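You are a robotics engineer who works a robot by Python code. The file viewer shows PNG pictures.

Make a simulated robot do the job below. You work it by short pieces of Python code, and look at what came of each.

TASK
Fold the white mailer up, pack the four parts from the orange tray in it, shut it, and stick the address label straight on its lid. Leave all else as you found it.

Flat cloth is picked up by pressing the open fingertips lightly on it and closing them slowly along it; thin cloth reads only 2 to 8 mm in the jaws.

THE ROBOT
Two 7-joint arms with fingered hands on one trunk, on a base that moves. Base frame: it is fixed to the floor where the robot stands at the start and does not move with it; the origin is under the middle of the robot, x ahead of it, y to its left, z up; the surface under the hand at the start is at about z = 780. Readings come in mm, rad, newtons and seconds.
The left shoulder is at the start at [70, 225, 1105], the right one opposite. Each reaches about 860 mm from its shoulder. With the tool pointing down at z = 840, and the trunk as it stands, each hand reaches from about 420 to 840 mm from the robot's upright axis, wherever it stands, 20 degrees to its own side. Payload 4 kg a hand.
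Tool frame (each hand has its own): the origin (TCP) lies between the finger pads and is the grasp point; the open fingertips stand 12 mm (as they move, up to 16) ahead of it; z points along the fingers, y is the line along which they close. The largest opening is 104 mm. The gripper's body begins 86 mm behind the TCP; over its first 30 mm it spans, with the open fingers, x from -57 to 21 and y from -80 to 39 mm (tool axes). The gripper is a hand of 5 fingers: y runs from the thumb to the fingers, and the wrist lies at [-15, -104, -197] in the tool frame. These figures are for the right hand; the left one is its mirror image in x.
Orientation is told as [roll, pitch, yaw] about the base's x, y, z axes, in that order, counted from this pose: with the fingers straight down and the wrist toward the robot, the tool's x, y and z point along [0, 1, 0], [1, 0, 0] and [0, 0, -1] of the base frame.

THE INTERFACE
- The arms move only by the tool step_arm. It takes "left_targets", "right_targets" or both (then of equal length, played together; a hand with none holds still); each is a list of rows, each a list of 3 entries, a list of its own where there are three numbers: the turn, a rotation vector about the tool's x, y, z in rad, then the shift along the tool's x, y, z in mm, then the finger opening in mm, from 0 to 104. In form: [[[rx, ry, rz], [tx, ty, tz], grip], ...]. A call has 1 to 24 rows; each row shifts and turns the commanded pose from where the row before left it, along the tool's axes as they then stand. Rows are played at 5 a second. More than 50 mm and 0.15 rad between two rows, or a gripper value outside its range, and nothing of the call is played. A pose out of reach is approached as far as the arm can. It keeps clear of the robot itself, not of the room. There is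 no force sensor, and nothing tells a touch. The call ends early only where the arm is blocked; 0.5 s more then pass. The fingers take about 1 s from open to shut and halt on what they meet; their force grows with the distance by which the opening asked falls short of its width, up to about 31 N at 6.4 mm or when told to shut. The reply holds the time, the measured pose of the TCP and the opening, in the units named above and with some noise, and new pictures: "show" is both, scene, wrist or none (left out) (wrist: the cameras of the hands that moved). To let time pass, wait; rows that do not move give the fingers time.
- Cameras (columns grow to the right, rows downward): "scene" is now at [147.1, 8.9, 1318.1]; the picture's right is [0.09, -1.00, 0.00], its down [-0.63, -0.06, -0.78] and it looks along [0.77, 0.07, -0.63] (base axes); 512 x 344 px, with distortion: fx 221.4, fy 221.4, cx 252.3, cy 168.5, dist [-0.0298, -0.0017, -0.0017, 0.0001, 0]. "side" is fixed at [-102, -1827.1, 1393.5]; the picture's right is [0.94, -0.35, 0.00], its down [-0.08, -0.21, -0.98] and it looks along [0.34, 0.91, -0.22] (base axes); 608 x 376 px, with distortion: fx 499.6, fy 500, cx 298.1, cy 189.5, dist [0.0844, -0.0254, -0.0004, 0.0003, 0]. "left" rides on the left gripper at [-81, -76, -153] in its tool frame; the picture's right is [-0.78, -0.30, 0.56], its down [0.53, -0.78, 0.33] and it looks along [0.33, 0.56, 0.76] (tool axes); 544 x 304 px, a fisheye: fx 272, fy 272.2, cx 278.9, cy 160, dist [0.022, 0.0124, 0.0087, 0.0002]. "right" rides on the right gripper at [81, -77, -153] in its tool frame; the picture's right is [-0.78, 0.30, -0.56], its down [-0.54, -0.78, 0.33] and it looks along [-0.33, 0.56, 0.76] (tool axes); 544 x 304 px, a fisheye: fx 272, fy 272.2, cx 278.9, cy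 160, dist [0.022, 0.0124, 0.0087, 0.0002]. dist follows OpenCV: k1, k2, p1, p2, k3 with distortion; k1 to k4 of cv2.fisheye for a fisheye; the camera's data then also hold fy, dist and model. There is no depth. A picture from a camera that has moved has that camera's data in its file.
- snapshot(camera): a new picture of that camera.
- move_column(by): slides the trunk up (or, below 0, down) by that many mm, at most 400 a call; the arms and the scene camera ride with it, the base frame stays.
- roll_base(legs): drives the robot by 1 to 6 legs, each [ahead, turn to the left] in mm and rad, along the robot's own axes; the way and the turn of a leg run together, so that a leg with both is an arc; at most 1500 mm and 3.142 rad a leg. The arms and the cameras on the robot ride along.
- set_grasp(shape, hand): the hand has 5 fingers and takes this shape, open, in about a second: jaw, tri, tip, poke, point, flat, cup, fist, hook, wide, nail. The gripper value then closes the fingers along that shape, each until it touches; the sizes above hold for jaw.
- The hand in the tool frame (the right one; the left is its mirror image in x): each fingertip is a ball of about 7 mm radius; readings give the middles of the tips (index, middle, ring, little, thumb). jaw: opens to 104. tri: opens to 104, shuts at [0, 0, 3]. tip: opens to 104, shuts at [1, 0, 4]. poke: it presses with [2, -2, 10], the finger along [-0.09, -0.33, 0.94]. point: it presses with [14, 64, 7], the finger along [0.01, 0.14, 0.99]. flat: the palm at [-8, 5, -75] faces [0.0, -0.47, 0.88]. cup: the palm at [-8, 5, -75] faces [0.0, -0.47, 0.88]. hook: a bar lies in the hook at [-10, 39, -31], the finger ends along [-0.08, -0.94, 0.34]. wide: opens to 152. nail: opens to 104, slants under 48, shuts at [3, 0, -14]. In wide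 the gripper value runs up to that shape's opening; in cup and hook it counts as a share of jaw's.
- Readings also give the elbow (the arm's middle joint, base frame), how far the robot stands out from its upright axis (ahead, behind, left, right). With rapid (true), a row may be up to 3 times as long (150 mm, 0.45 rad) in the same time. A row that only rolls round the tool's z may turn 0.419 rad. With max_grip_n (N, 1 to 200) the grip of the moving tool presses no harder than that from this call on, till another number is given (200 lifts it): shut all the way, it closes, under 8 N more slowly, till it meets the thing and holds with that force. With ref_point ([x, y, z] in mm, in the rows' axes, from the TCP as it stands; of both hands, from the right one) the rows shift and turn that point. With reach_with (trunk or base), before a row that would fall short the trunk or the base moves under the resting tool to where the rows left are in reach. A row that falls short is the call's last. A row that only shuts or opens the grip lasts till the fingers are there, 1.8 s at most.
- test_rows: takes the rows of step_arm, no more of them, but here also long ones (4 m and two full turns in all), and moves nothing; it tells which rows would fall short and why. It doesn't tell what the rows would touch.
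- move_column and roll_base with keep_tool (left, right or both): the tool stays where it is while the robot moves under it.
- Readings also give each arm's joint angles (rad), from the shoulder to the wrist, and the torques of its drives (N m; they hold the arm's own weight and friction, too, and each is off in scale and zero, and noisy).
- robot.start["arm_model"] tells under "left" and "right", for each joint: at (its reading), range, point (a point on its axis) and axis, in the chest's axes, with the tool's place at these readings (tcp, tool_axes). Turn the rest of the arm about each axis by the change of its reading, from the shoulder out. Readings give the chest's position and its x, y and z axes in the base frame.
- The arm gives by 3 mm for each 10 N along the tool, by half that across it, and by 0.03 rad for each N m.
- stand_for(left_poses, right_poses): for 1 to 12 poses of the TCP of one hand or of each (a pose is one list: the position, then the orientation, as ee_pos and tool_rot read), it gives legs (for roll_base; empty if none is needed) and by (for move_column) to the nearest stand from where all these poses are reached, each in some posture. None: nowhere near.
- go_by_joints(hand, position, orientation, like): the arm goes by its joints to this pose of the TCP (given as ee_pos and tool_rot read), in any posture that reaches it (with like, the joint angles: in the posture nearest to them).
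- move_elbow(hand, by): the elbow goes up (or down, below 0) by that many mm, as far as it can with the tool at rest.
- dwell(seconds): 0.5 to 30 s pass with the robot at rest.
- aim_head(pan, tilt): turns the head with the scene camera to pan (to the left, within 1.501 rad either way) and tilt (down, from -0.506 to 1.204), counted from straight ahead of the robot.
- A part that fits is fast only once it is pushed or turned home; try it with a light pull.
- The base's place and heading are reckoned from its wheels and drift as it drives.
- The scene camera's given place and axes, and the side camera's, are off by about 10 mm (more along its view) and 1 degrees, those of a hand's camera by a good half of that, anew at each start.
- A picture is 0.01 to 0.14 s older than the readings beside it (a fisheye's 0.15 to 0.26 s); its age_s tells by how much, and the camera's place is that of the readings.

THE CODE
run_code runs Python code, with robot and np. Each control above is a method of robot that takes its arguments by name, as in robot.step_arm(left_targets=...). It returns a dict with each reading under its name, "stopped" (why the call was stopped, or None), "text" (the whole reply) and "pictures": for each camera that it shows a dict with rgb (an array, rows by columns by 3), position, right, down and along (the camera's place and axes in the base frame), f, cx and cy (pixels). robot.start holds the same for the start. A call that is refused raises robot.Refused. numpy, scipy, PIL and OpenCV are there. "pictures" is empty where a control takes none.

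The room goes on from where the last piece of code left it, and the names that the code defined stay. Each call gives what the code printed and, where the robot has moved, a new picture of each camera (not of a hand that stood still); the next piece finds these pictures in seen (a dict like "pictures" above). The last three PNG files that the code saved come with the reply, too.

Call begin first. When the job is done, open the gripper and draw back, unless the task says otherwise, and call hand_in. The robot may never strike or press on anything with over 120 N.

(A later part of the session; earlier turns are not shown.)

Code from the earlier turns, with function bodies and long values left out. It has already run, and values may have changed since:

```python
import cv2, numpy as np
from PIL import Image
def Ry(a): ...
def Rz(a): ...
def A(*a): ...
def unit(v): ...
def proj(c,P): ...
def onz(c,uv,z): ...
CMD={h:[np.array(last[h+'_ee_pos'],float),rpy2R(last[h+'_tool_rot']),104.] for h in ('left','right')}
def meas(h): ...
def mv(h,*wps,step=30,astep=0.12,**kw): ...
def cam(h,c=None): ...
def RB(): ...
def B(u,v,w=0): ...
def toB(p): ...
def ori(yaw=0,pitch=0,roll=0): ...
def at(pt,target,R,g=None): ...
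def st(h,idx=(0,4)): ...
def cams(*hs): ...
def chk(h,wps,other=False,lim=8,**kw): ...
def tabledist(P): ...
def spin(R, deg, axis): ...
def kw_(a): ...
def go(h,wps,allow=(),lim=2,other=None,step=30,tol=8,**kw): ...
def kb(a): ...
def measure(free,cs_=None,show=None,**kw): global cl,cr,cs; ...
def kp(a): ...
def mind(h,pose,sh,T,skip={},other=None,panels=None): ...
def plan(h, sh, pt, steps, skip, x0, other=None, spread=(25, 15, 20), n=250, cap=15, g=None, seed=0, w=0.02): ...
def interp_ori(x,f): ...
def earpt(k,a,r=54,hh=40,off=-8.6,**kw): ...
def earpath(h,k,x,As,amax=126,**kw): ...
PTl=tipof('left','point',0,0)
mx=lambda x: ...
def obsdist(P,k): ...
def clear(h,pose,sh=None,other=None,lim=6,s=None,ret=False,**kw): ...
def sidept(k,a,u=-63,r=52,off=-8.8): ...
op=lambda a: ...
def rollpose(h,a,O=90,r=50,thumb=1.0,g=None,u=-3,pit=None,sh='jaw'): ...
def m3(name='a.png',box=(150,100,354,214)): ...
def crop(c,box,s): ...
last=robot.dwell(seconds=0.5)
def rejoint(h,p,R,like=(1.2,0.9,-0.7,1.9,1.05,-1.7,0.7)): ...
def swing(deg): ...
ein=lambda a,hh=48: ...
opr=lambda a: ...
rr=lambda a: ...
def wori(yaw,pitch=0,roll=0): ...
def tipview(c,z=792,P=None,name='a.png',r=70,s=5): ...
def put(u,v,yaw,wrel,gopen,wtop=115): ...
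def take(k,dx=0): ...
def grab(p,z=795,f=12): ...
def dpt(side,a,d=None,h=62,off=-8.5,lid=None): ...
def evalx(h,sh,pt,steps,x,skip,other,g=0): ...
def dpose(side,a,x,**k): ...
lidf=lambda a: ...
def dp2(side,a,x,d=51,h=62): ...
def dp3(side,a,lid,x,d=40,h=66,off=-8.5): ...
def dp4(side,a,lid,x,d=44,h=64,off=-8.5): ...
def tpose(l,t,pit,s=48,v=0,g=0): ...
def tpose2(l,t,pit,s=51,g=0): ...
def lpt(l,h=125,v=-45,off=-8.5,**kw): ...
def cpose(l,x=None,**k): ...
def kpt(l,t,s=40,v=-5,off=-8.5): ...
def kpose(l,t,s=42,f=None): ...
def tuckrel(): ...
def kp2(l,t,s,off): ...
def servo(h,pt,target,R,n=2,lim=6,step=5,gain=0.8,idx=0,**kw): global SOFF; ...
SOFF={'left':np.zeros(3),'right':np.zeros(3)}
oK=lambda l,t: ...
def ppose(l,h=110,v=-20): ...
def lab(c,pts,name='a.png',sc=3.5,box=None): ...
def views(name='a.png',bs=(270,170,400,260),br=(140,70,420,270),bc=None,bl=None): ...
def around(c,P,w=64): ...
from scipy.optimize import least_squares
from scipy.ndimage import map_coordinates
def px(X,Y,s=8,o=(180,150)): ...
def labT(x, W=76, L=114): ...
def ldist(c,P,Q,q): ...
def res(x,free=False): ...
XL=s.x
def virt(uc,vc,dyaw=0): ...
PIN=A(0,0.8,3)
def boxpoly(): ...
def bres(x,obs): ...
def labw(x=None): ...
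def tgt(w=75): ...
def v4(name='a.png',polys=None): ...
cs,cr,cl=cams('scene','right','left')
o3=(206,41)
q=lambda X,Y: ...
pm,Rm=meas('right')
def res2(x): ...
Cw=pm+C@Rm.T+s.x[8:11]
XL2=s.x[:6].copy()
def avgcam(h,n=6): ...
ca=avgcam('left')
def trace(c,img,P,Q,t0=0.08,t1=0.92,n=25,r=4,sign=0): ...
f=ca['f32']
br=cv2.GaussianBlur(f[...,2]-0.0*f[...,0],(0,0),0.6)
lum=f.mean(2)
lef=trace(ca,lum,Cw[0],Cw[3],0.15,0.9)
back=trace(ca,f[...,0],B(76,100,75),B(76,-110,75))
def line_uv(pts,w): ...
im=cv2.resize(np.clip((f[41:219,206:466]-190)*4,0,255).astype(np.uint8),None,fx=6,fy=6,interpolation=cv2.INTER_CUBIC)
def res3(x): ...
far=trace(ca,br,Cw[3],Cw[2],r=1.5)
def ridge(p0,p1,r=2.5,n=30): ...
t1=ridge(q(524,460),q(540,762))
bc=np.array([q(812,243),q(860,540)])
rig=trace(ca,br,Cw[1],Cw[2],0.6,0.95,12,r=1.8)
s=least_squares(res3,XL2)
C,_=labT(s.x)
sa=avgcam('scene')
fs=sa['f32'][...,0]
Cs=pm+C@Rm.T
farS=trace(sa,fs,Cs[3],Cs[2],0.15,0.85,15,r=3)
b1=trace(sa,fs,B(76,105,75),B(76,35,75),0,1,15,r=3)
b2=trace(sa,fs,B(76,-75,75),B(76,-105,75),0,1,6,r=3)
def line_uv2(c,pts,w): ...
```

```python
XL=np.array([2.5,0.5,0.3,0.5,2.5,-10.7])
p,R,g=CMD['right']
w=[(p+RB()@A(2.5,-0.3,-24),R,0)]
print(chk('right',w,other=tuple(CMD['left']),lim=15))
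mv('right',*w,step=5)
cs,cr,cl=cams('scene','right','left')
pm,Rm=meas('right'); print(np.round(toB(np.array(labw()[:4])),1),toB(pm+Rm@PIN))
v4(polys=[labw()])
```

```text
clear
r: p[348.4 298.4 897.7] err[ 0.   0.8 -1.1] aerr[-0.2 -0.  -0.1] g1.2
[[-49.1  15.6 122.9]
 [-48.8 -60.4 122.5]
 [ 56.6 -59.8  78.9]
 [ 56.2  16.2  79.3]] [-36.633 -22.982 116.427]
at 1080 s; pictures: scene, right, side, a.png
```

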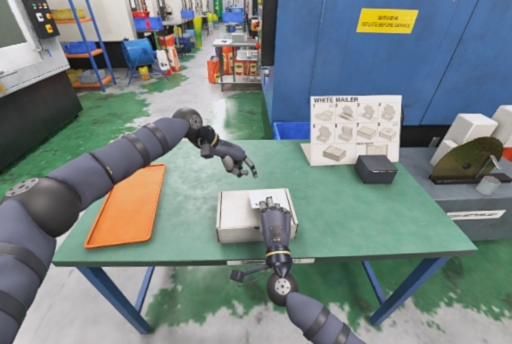

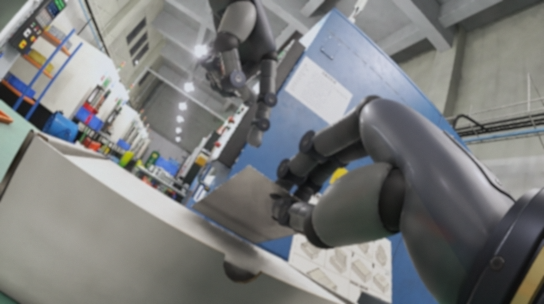

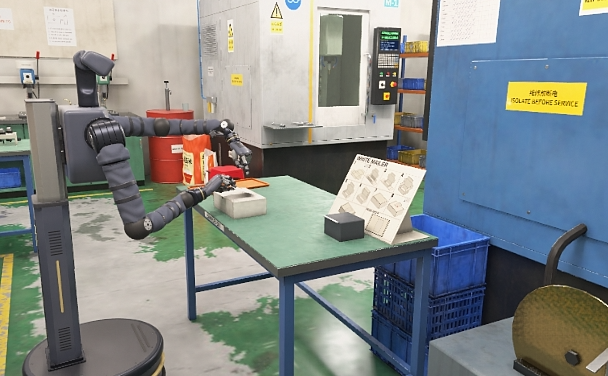

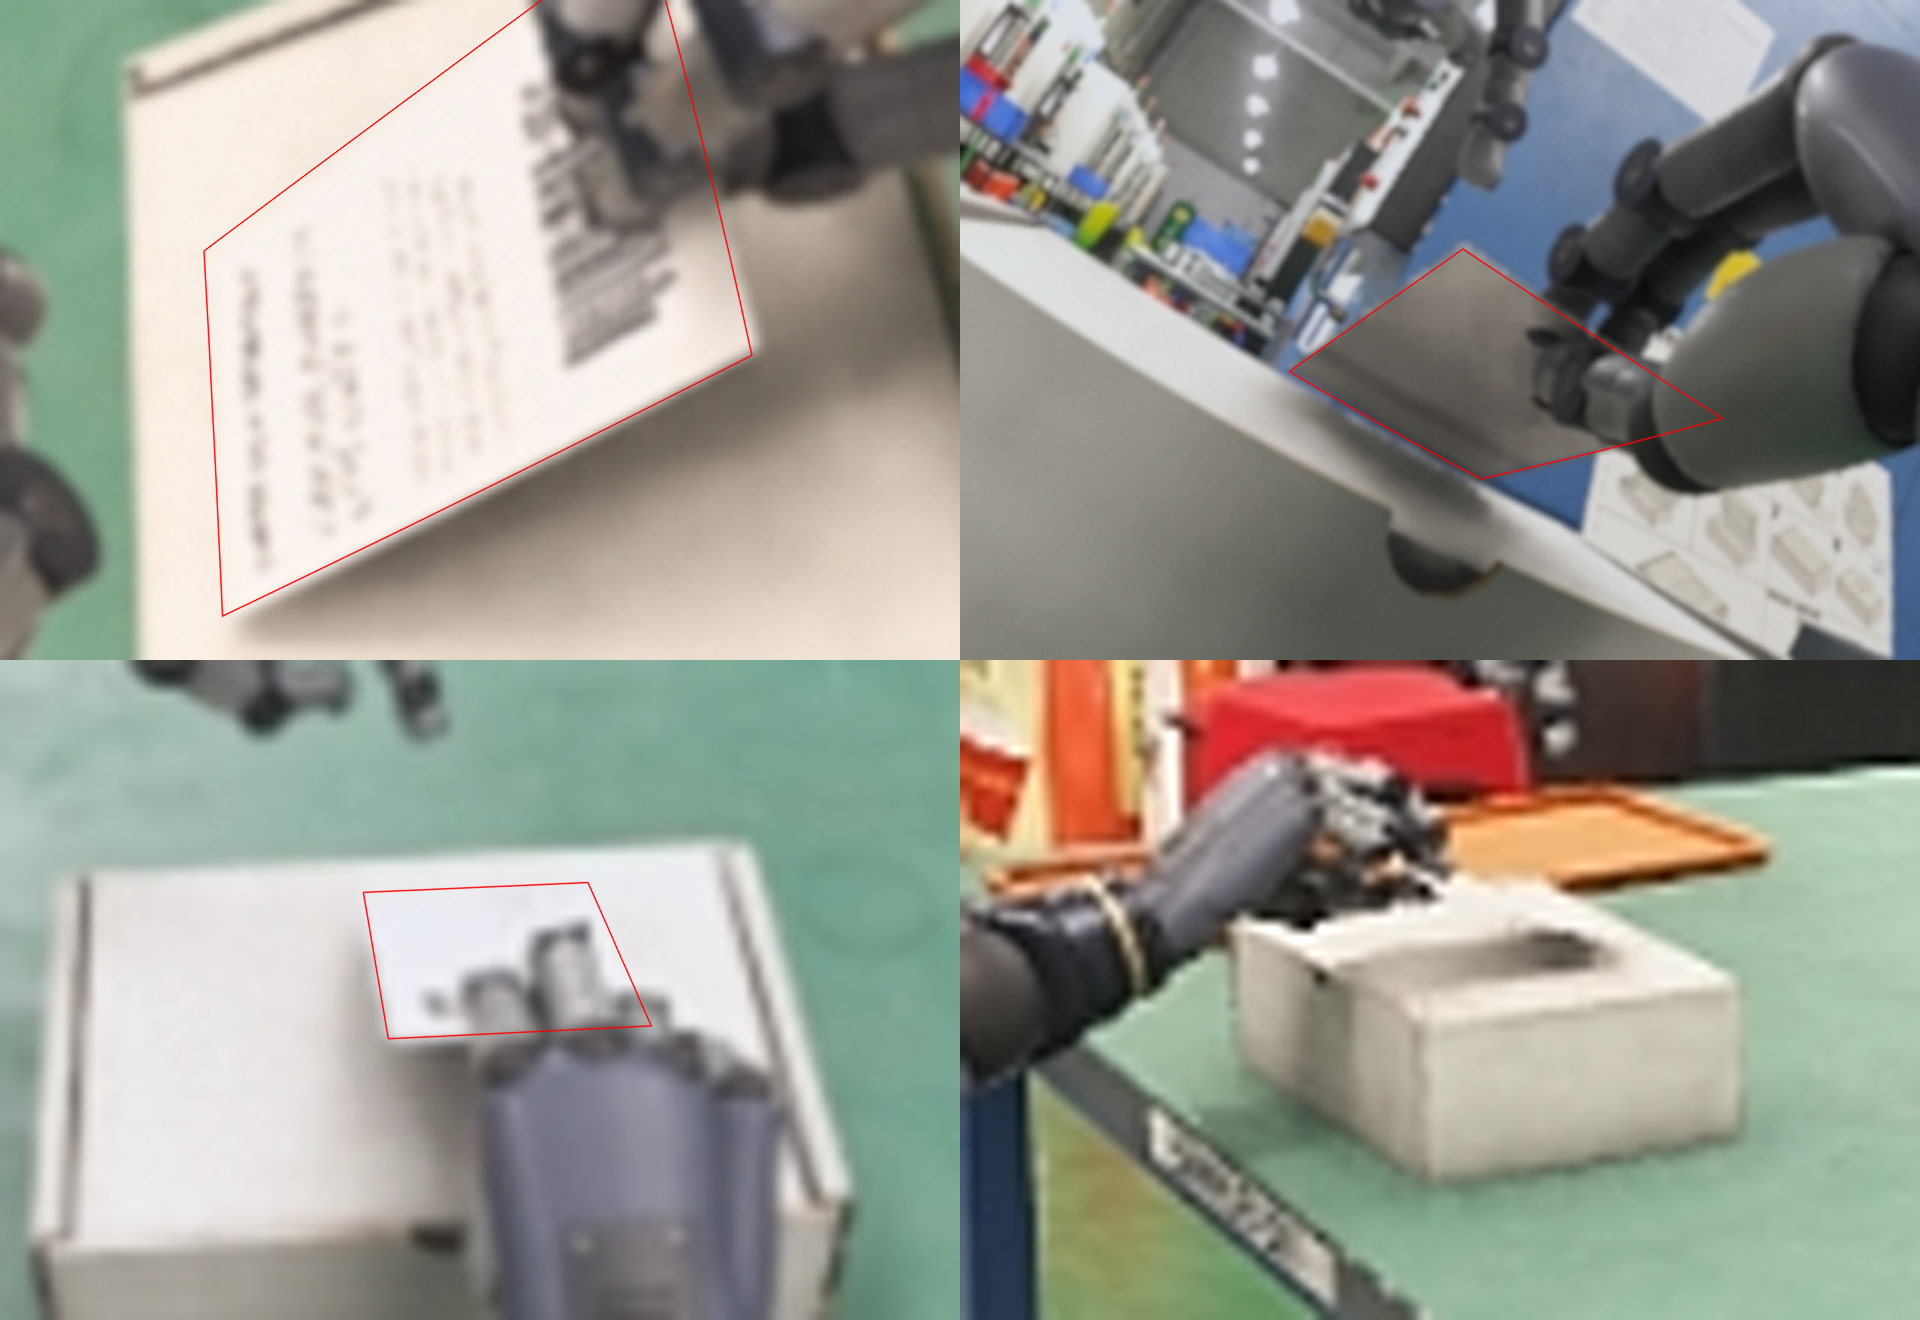

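```python
p,R,g=CMD['right']; pc=toB(p+R@PIN).ravel(); pm,Rm=meas('right'); off=pc-toB(pm+Rm@PIN).ravel(); print(pc,off)
fe_u=-36.6+92.7
w=[]
for h_,pit in ((38.4,-70),(34,-71),(30,-72),(26,-73),(22,-73)):
    w.append(at(PIN,B(fe_u-np.sqrt(100.3**2-h_**2),pc[1]+0.3,75+h_+0.5),ori(0,pit),0))
print(chk('right',w,other=tuple(CMD['left']),lim=15))
mv('right',*w,step=3)
cs,cr,cl=cams('scene','right','left')
pm,Rm=meas('right'); print(toB(pm+Rm@PIN))
def exp_lab(h):
    d=np.sqrt(100.3**2-h**2)/100.3*114; hh=h/100.3*114
    return [B(55.5-d,17.5,75+hh),B(55.5-d,-58.5,75+hh),B(55.5,-58.5,75),B(55.5,17.5,75),B(55.5-d,17.5,75+hh)]
v4(polys=[exp_lab(22)])
```

```text
[-36.782 -23.778 117.523] [-0.149 -0.796  1.097]
F:t2/3.8/in lid:t2/5.8/out T:t2/5.8/out
r: p[343.8 295.5 878.3] err[ 0.4 -1.5 -0.3] aerr[-0.2  0.1 -0.2] g1.3
[-41.673 -25.003  97.181]
at 1083 s; pictures: scene, right, side, a.png
```

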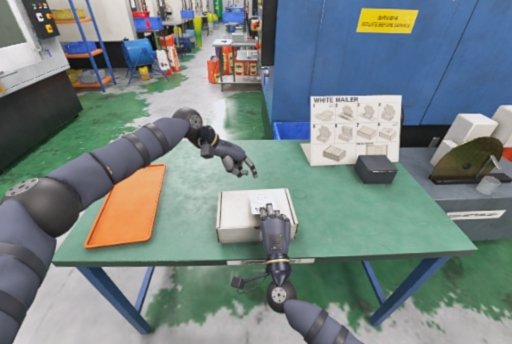

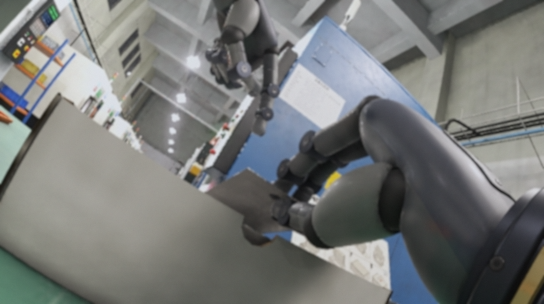

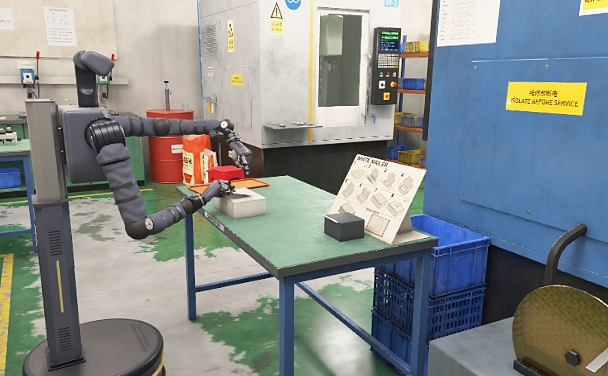

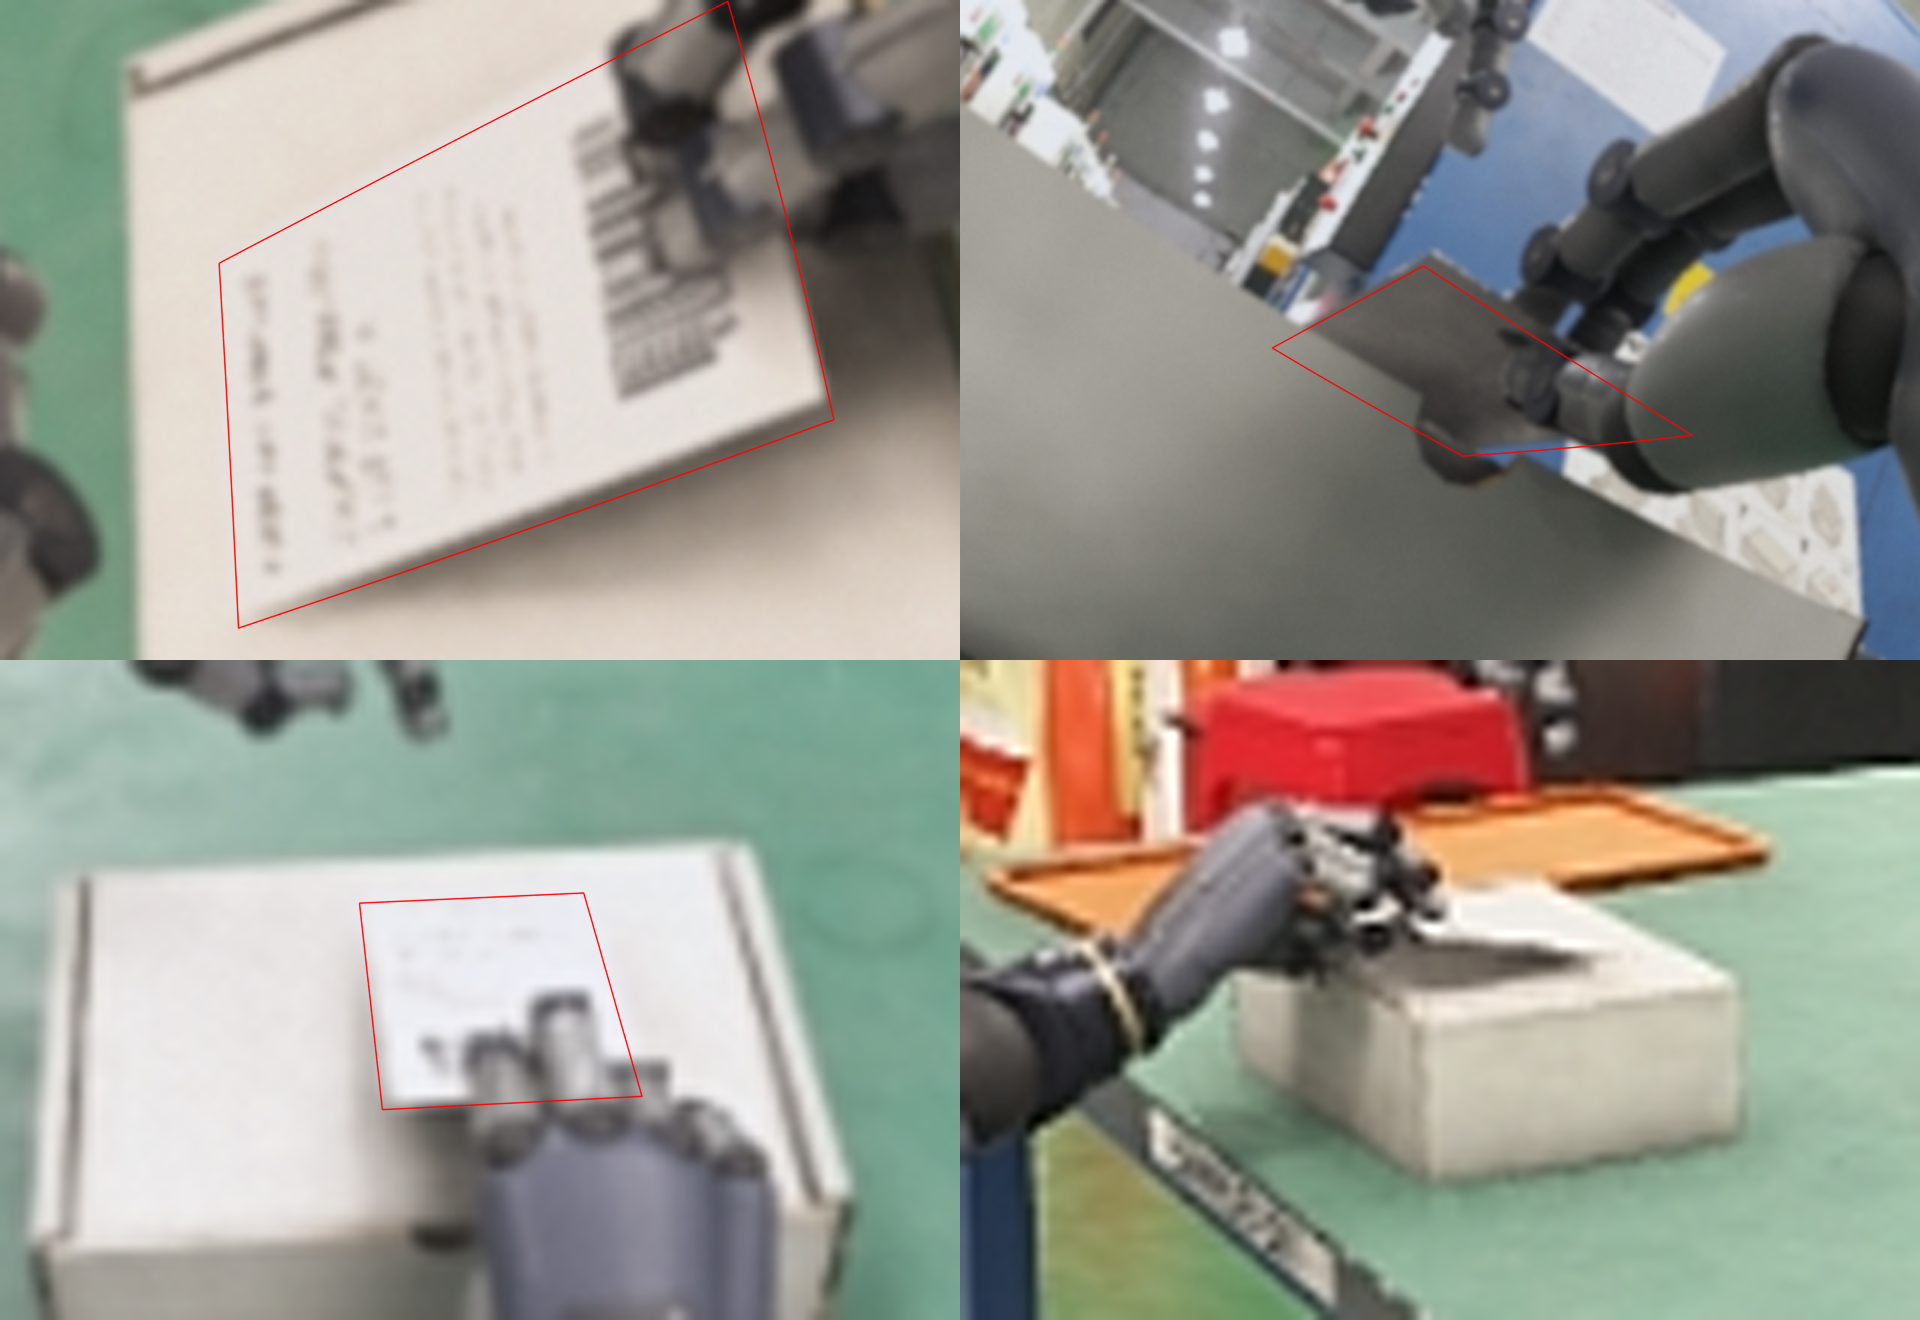

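```python
def labfit(c,x0,inc_prior=None,t=(0.1,0.9),edges=('far','left','right'),show='b.png',w0=75):
    f=c['f32']; bl_=cv2.GaussianBlur(f[...,2],(0,0),0.5)
    def cor(x):
        Rq=Rz(x[2])@Ry(x[3]); o=A(x[0],x[1],w0)
        return np.array([B(*(o+Rq@A(a,b,0))) for a,b in ((-114,38),(-114,-38),(0,-38),(0,38))])
    E={'far':(3,2,0.1,0.9),'left':(0,3,0.08,0.92),'right':(1,2,0.45,0.95),'near':(0,1,0.05,0.4)}
    x=np.array(x0,float)
    for r_ in (2.5,1.8):
        K=cor(x); pts={e:trace(c,bl_,K[E[e][0]],K[E[e][1]],E[e][2],E[e][3],14,r=r_) for e in edges}
        def rr(x):
            K=cor(x); r=[ldist(c,K[E[e][0]],K[E[e][1]],p_) for e in edges for p_ in pts[e]]
            return r+([(x[3]-inc_prior[0])/inc_prior[1]] if inc_prior else [])
        s=least_squares(rr,x,loss='soft_l1',f_scale=0.3); x=s.x
    if show:
        b=around(c,B(0,-20,85),100); im=lab(c,[list(cor(x))+[cor(x)[0]]],None,8,b)
        for e in edges:
            for p_ in pts[e]: cv2.circle(im,tuple(((p_+.5-A(*b[:2]))*8-.5).round().astype(int).tolist()),3,(0,0,255),-1)
        Image.fromarray(im).save(show)
    print('far-edge centre u,v',np.round(x[:2],1),'yaw',round(x[2],2),'incl',round(x[3],1),'med res',round(np.median(np.abs(s.fun)),2),'far only:',line_uv2(c,pts['far'],w0) if 'far' in edges else '')
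    return x
ca=avgcam('left',4); x=labfit(ca,[55.5,-21,1.2,13],edges=('far','left','right','near'),show=None)
p,R,g=CMD['right']; mv('right',(p+RB()@A(0,2.0,0),R,0),step=2)
ca=avgcam('left',4); x=labfit(ca,x,edges=('far','left','right','near'))
```

```text
far-edge centre u,v [ 56.9 -22.3] yaw 1.06 incl 12.2 med res 0.08 far only: u0=56.8 yaw=0.38 sd=0.25
r: p[343.2 299.8 879.1] err[0.1 0.9 0.5] aerr[-0.2  0.1 -0.2] g1.3
far-edge centre u,v [ 56.3 -20.6] yaw 0.86 incl 12.3 med res 0.08 far only: u0=56.4 yaw=-0.19 sd=0.17
at 1087 s; pictures: scene, side, b.png
```

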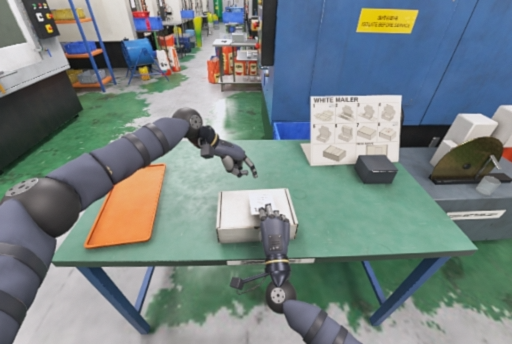

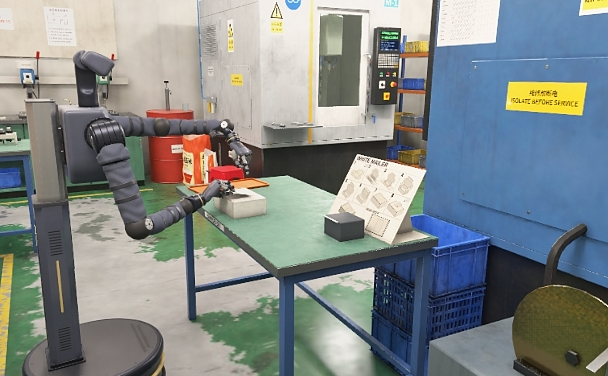

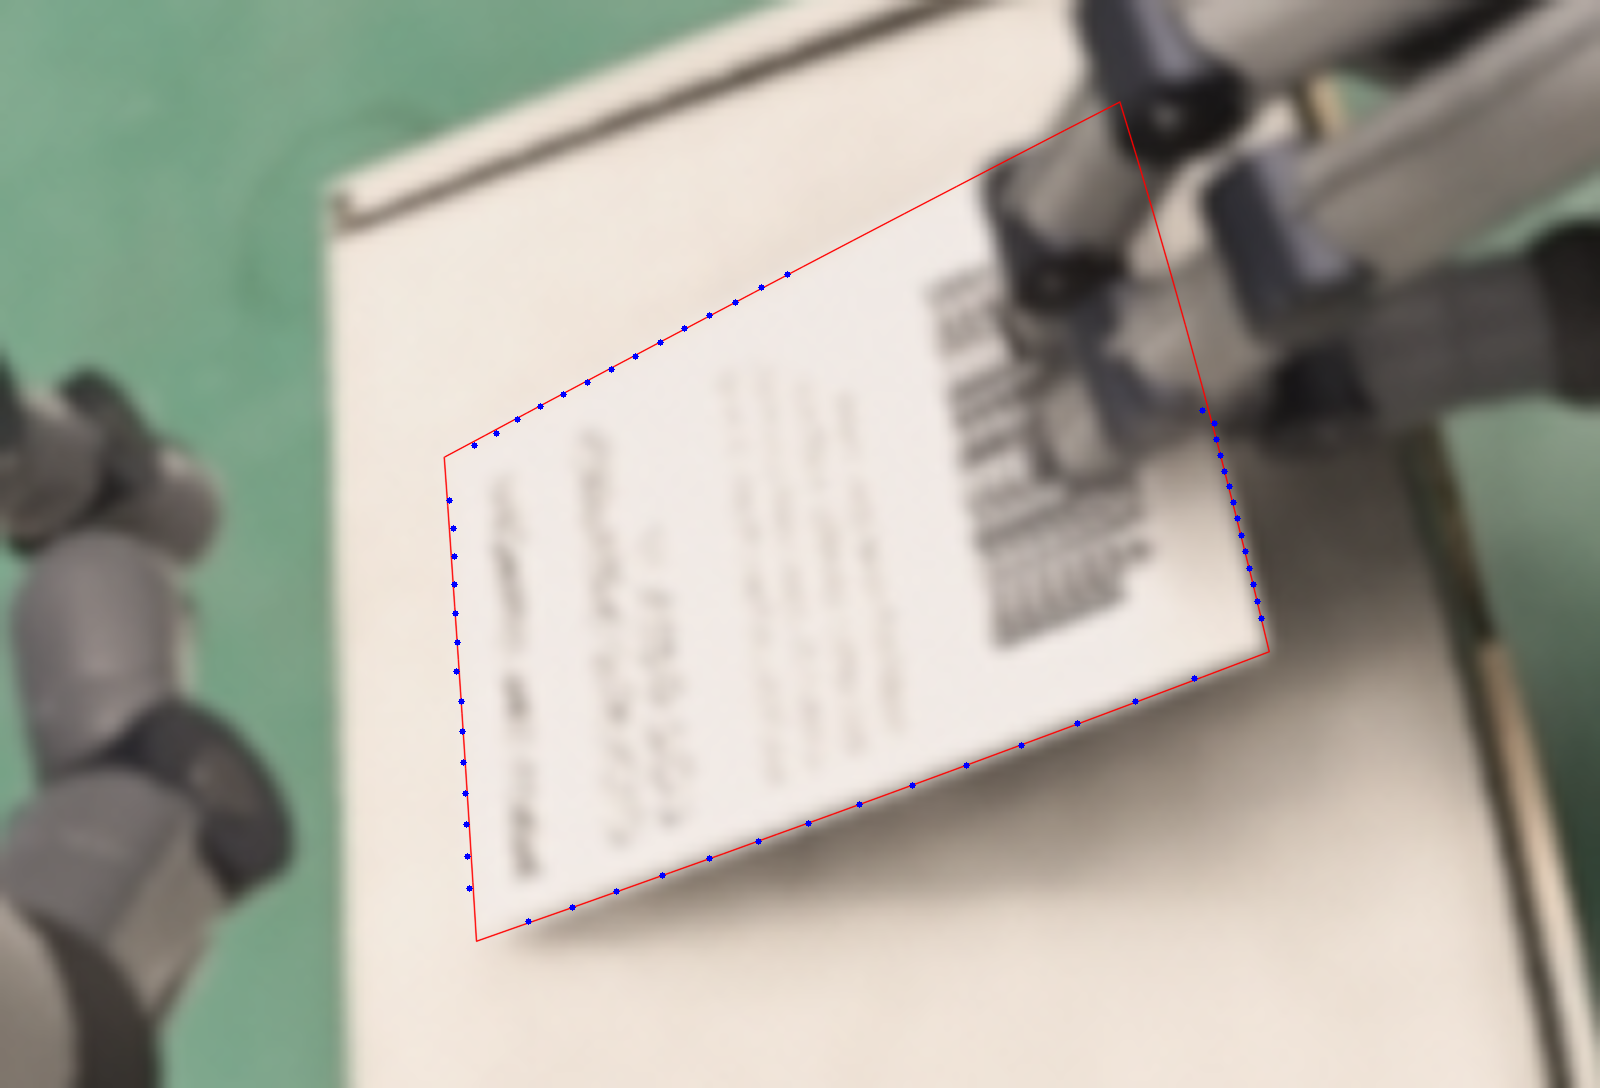

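```python
Rl_=ori(-70,0,0); SOFF['left']=np.zeros(3)
w=[at(PTl,B(48,-20.5,130),Rl_,0),at(PTl,B(48,-20.5,95),Rl_,0)]
print(chk('left',w+[at(PTl,B(48,-20.5,84),Rl_,0)],other=tuple(CMD['right']),lim=25))
go('left',w,other=tuple(CMD['right']),step=12)
print(servo('left',PTl,B(48,-20.5,92),Rl_,3),SOFF['left'])
cs,cr,cl=cams('scene','right','left')
v4(polys=[exp_lab(22)])
print(st('left'),last['left_fingertips'][0])
```

```text
lid:i3/1.5/out K:i3/21.9/in
l: p[417.1 378.5 875.6] err[ 1.4  0.7 -0.4] aerr[-0.1  0.  -0.2] g0.0
[ 46.5 -20.   92.5] [-1.28   1.352 -1.763]
[ 46.5 -20.   92.5  32.2   8.8 118.5] tq[21.08 -0.49  6.33  0.91  0.39  0.52  0.05] zc1163.5 [-14.4, 63.2, -1.2]
at 1091 s; pictures: scene, left, side, a.png
```

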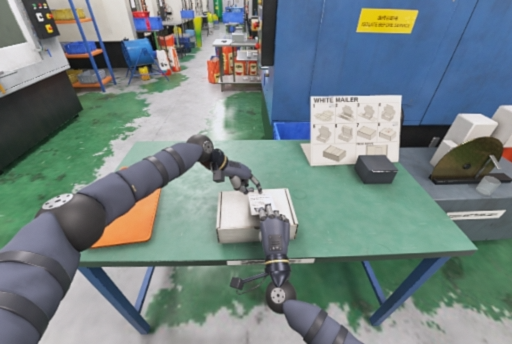

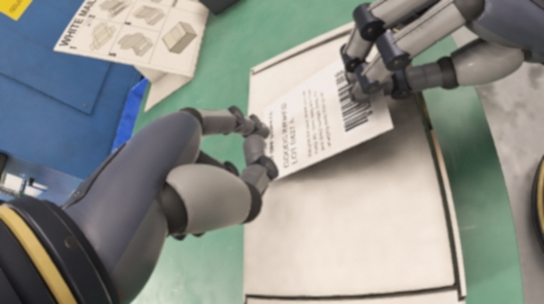

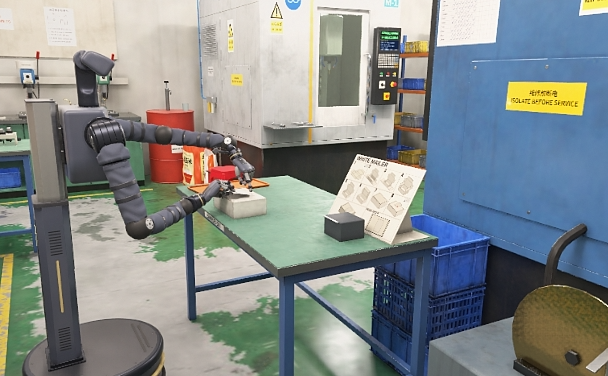

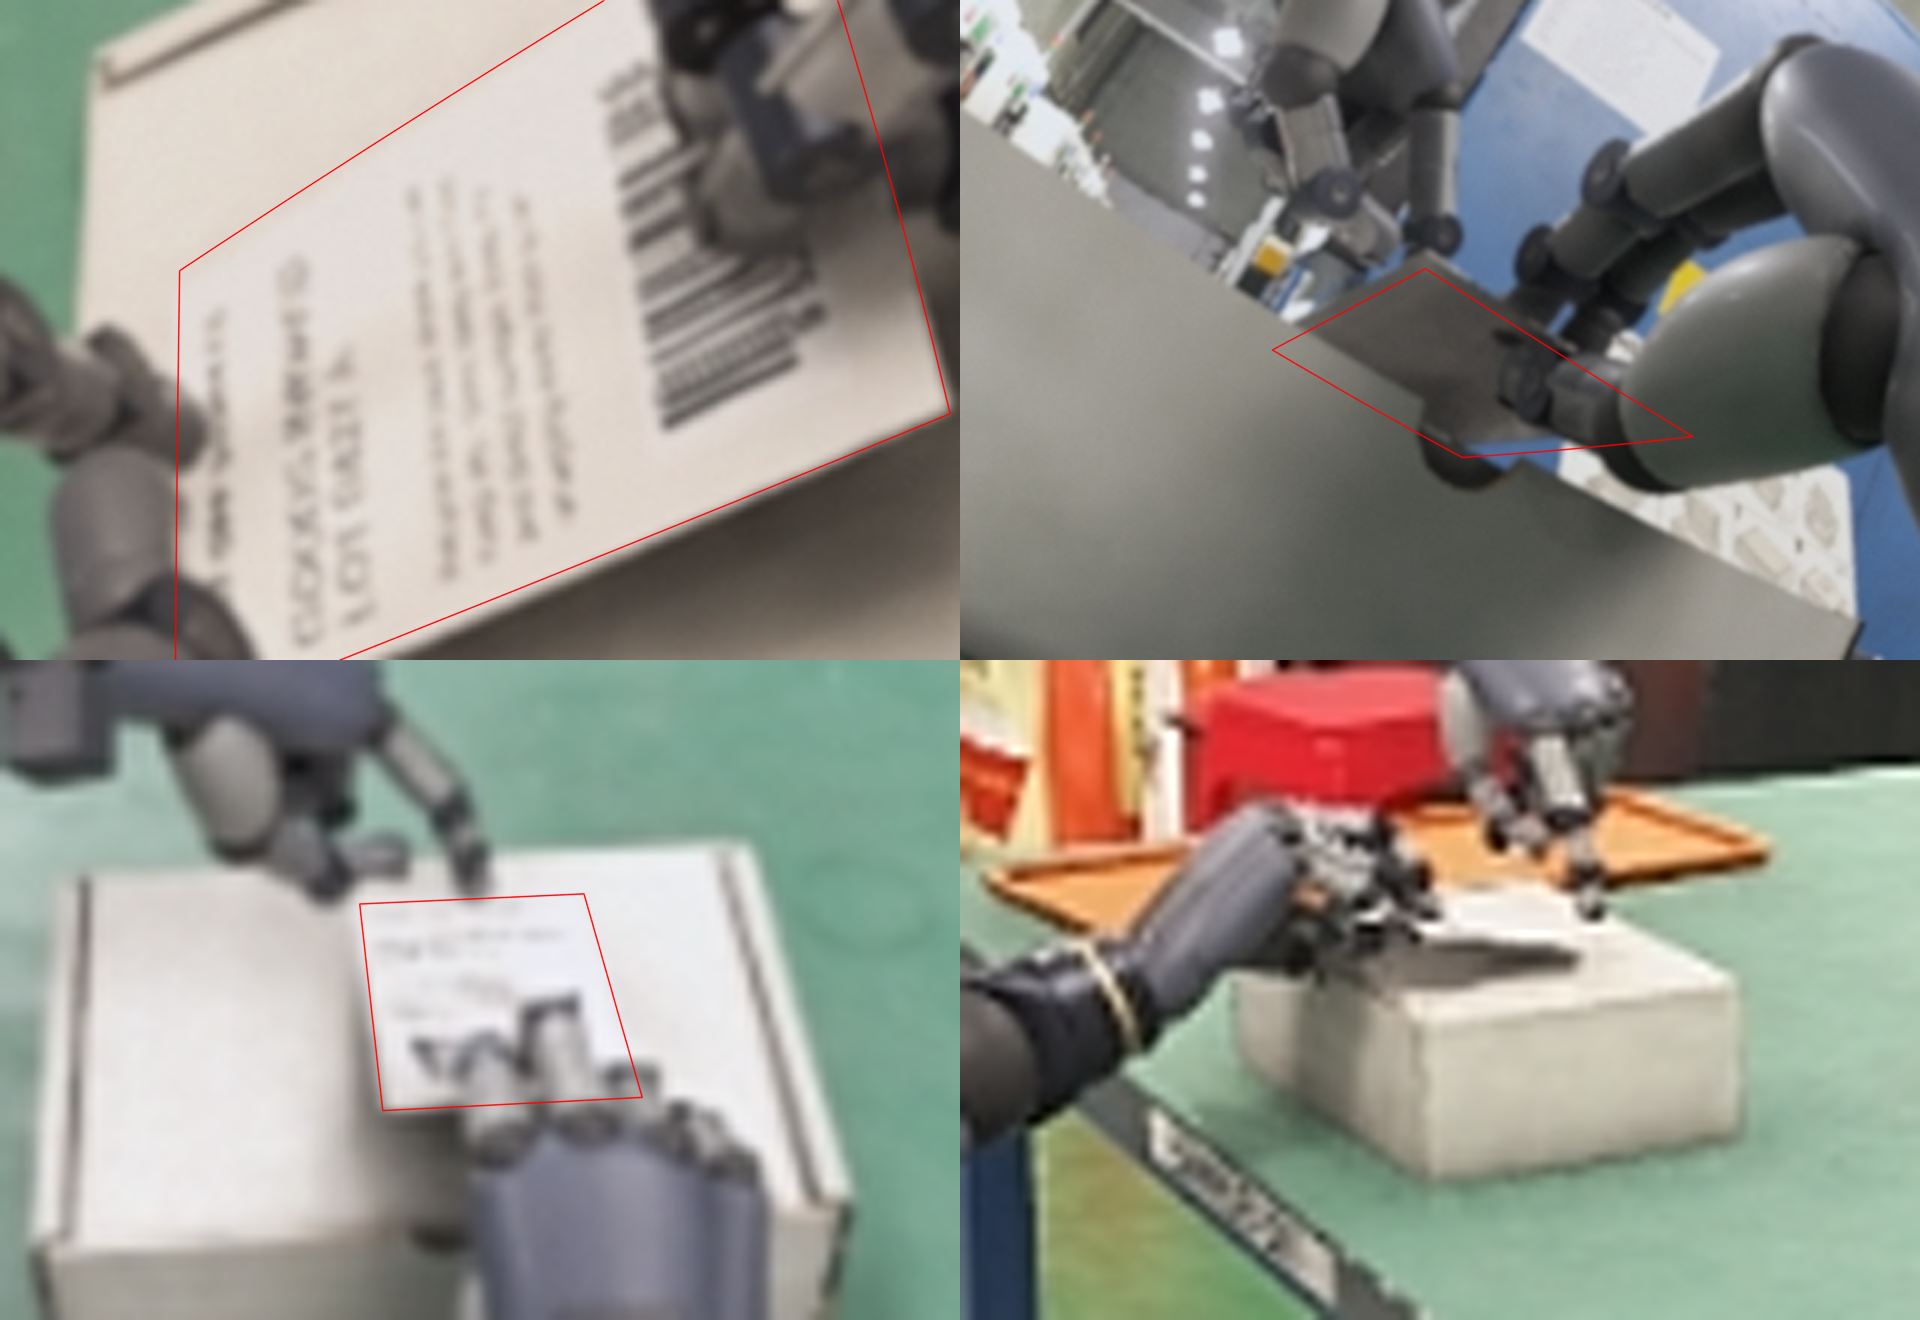

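```python
p0,R,g=CMD['left']; p0=p0.copy()
for dz in (4,6,7.5,9,10.5,12):
    mv('left',(p0+A(0,0,-dz),R,0),step=2,verbose=False)
    print(dz,st('left',(0,)),last['left_fingertips'][0],'R',last['right_grip_width'],last['right_ee_pos'])
cs,cr,cl=cams('scene','right','left')
v4(polys=[exp_lab(22)])
```

```text
4 [ 47.1 -20.   87.7] tq[21.32 -0.57  6.34  1.58  0.38  0.52  0.11] zc1163.5 [-14.4, 63.2, -1.2] R 1.0 [343.1, 299.7, 879.2]
6 [ 46.  -20.2  85.7] tq[21.64 -0.68  6.22  1.73  0.28  0.56  0.01] zc1163.5 [-14.4, 63.2, -1.2] R 1.2 [343.1, 299.7, 879.1]
7.5 [ 48.4 -19.8  84.3] tq[20.8  -0.47  5.98  1.45  0.25  0.45  0.06] zc1163.5 [-14.4, 63.2, -1.2] R 1.2 [343.0, 299.7, 879.2]
9 [ 45.9 -20.3  83.8] tq[19.85 -0.89  5.71  1.17  0.31  0.24 -0.01] zc1163.5 [-14.4, 63.2, -1.2] R 1.2 [343.0, 299.7, 879.2]
10.5 [ 46.7 -19.7  83. ] tq[19.57  0.18  5.55  1.31  0.14  0.24 -0.07] zc1163.5 [-15.1, 64.3, -1.0] R 1.2 [342.9, 299.7, 879.2]
12 [ 47.7 -18.8  82.1] tq[18.17  0.23  4.27  1.54 -0.04  0.11 -0.04] zc1164.1 [-13.8, 63.3, -0.1] R 0.3 [342.8, 299.7, 879.3]
at 1095 s; pictures: scene, left, side, a.png
```

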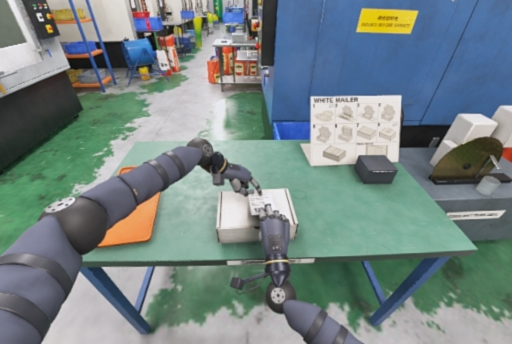

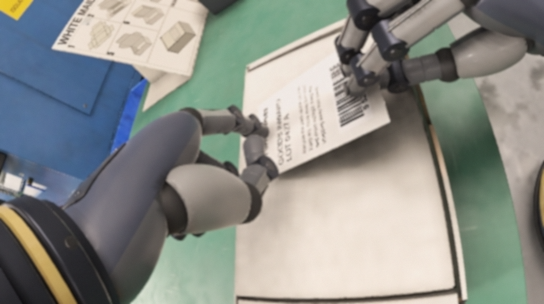

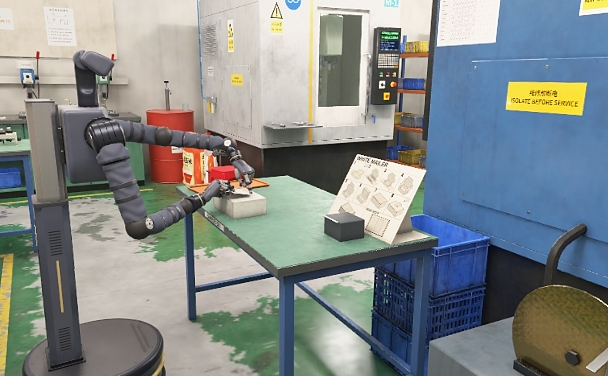

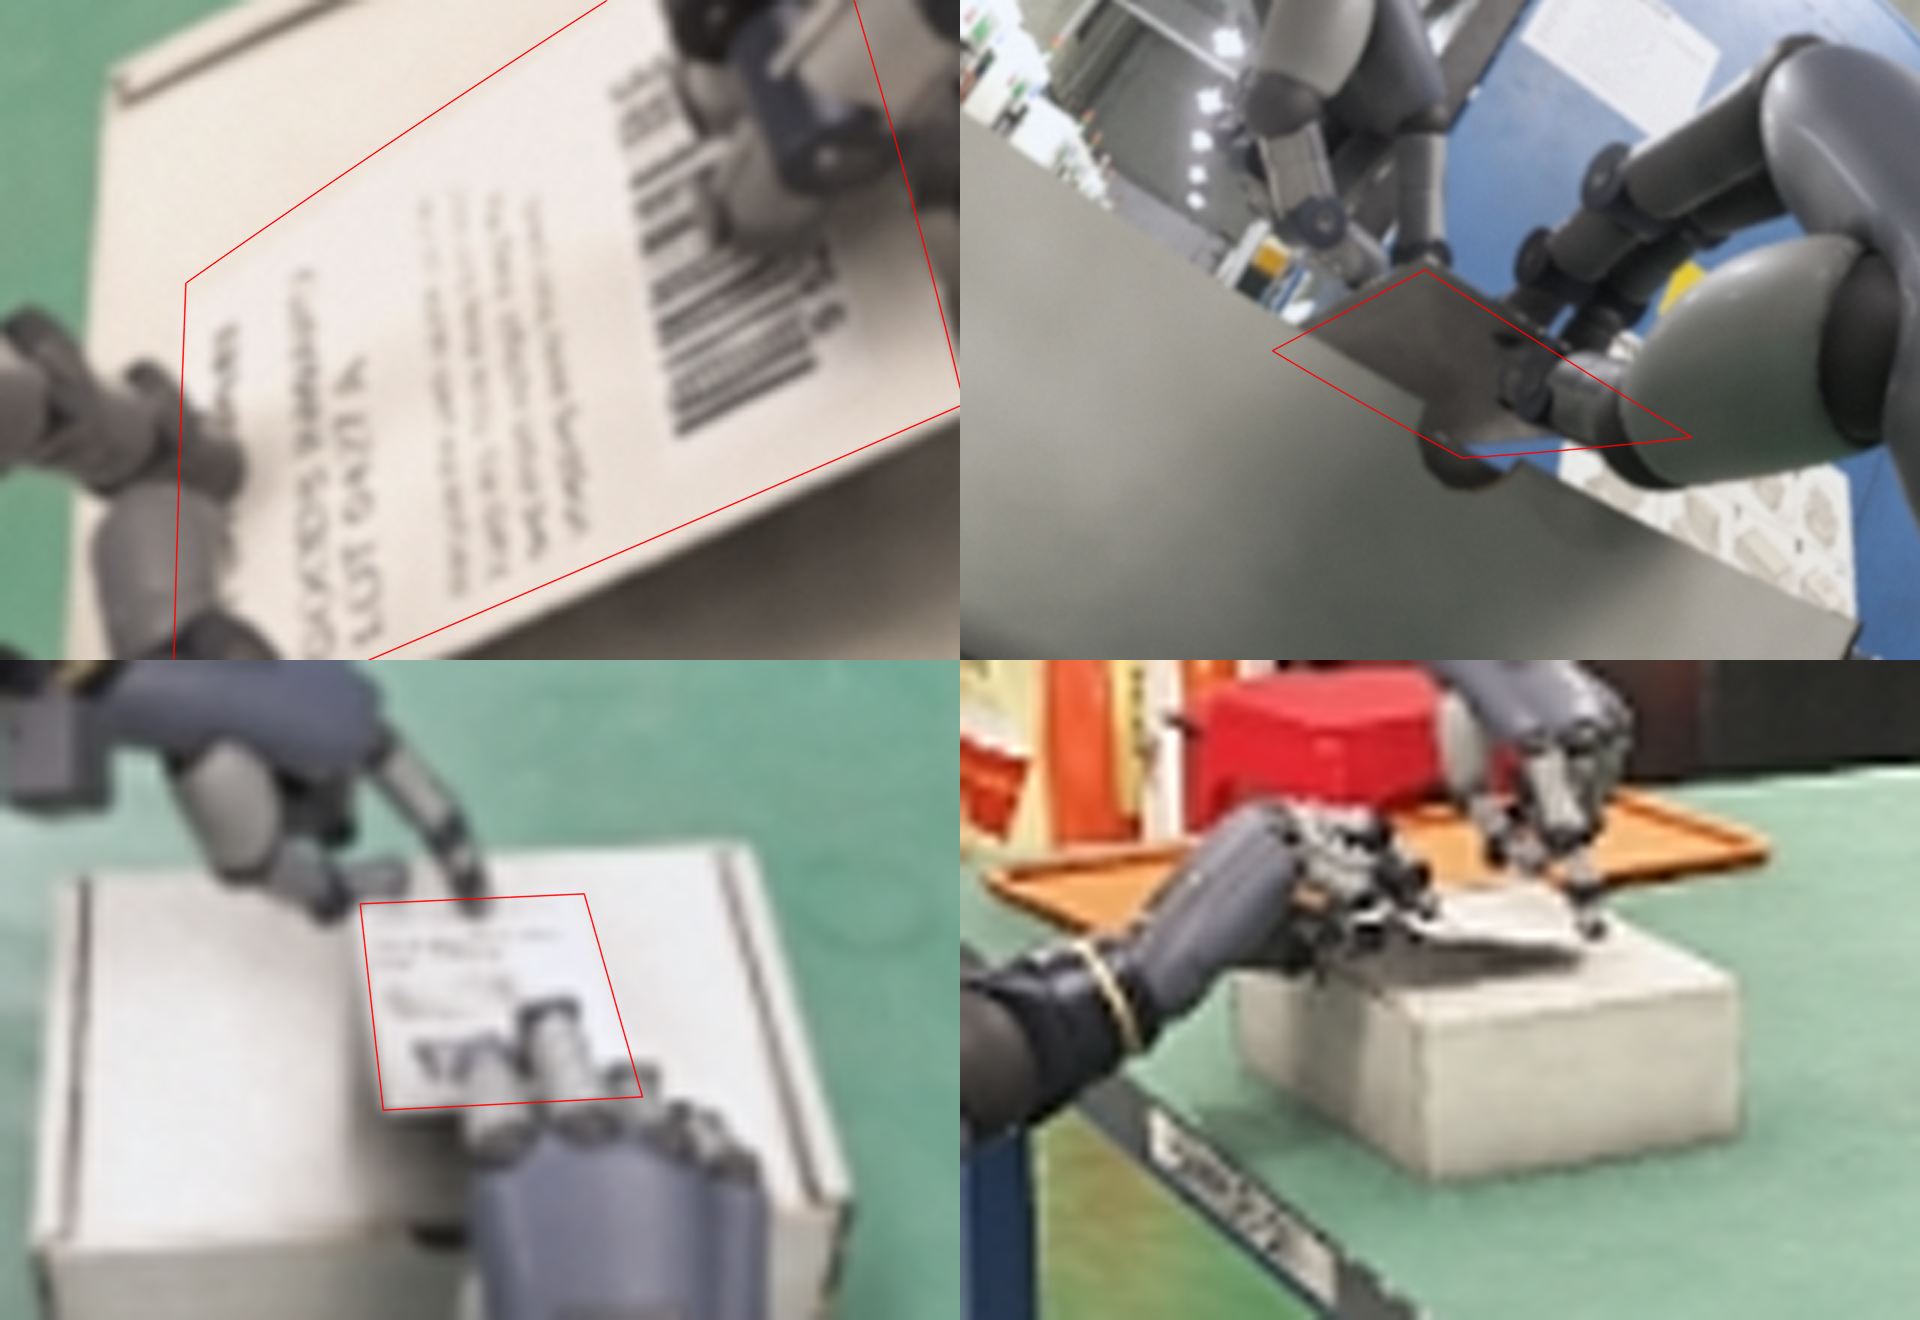

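```python
p,R,g=CMD['right']; p=p.copy()
mv('right',(p+A(0,0,1),R,5),(p+A(0,0,1.5),R,9),step=2)
print(last['right_fingertips'],st('left',(0,)))
cs,cr,cl=cams('scene','right','left'); v4('b.png',polys=[exp_lab(22)])
w=[(p+RB()@A(-14,0,1.5),R,9)]
print(chk('right',w))
mv('right',*w,step=2.5)
cs,cr,cl=cams('scene','right','left'); v4('a.png',polys=[exp_lab(22)])
print(st('left',(0,)))
```

```text
r: p[343.4 297.7 881. ] err[ 0.3 -1.2  0.9] aerr[-0.2  0.1 -0.2] g9.0
[[8.0, 9.3, 3.2], [-9.3, 10.7, 2.2], [-24.6, -5.1, -64.7], [-36.5, -4.9, -70.6], [-0.4, -11.5, 2.3]] [ 47.4 -18.7  82. ] tq[19.16 -0.92  4.46  1.21 -0.09 -0.19 -0.05] zc1164.1
F:t2/1.0/out lid:t2/2.5/out T:t2/2.5/out
r: p[327.6 296.5 876.3] err[-1.7  0.1 -3.8] aerr[-0.2  0.1 -0.2] g8.3
[ 47.1 -18.1  82.2] tq[17.85  0.8   4.32  1.26 -0.21 -0.2  -0.1 ] zc1164.1
at 1099 s; pictures: scene, right, side, b.png, a.png
```

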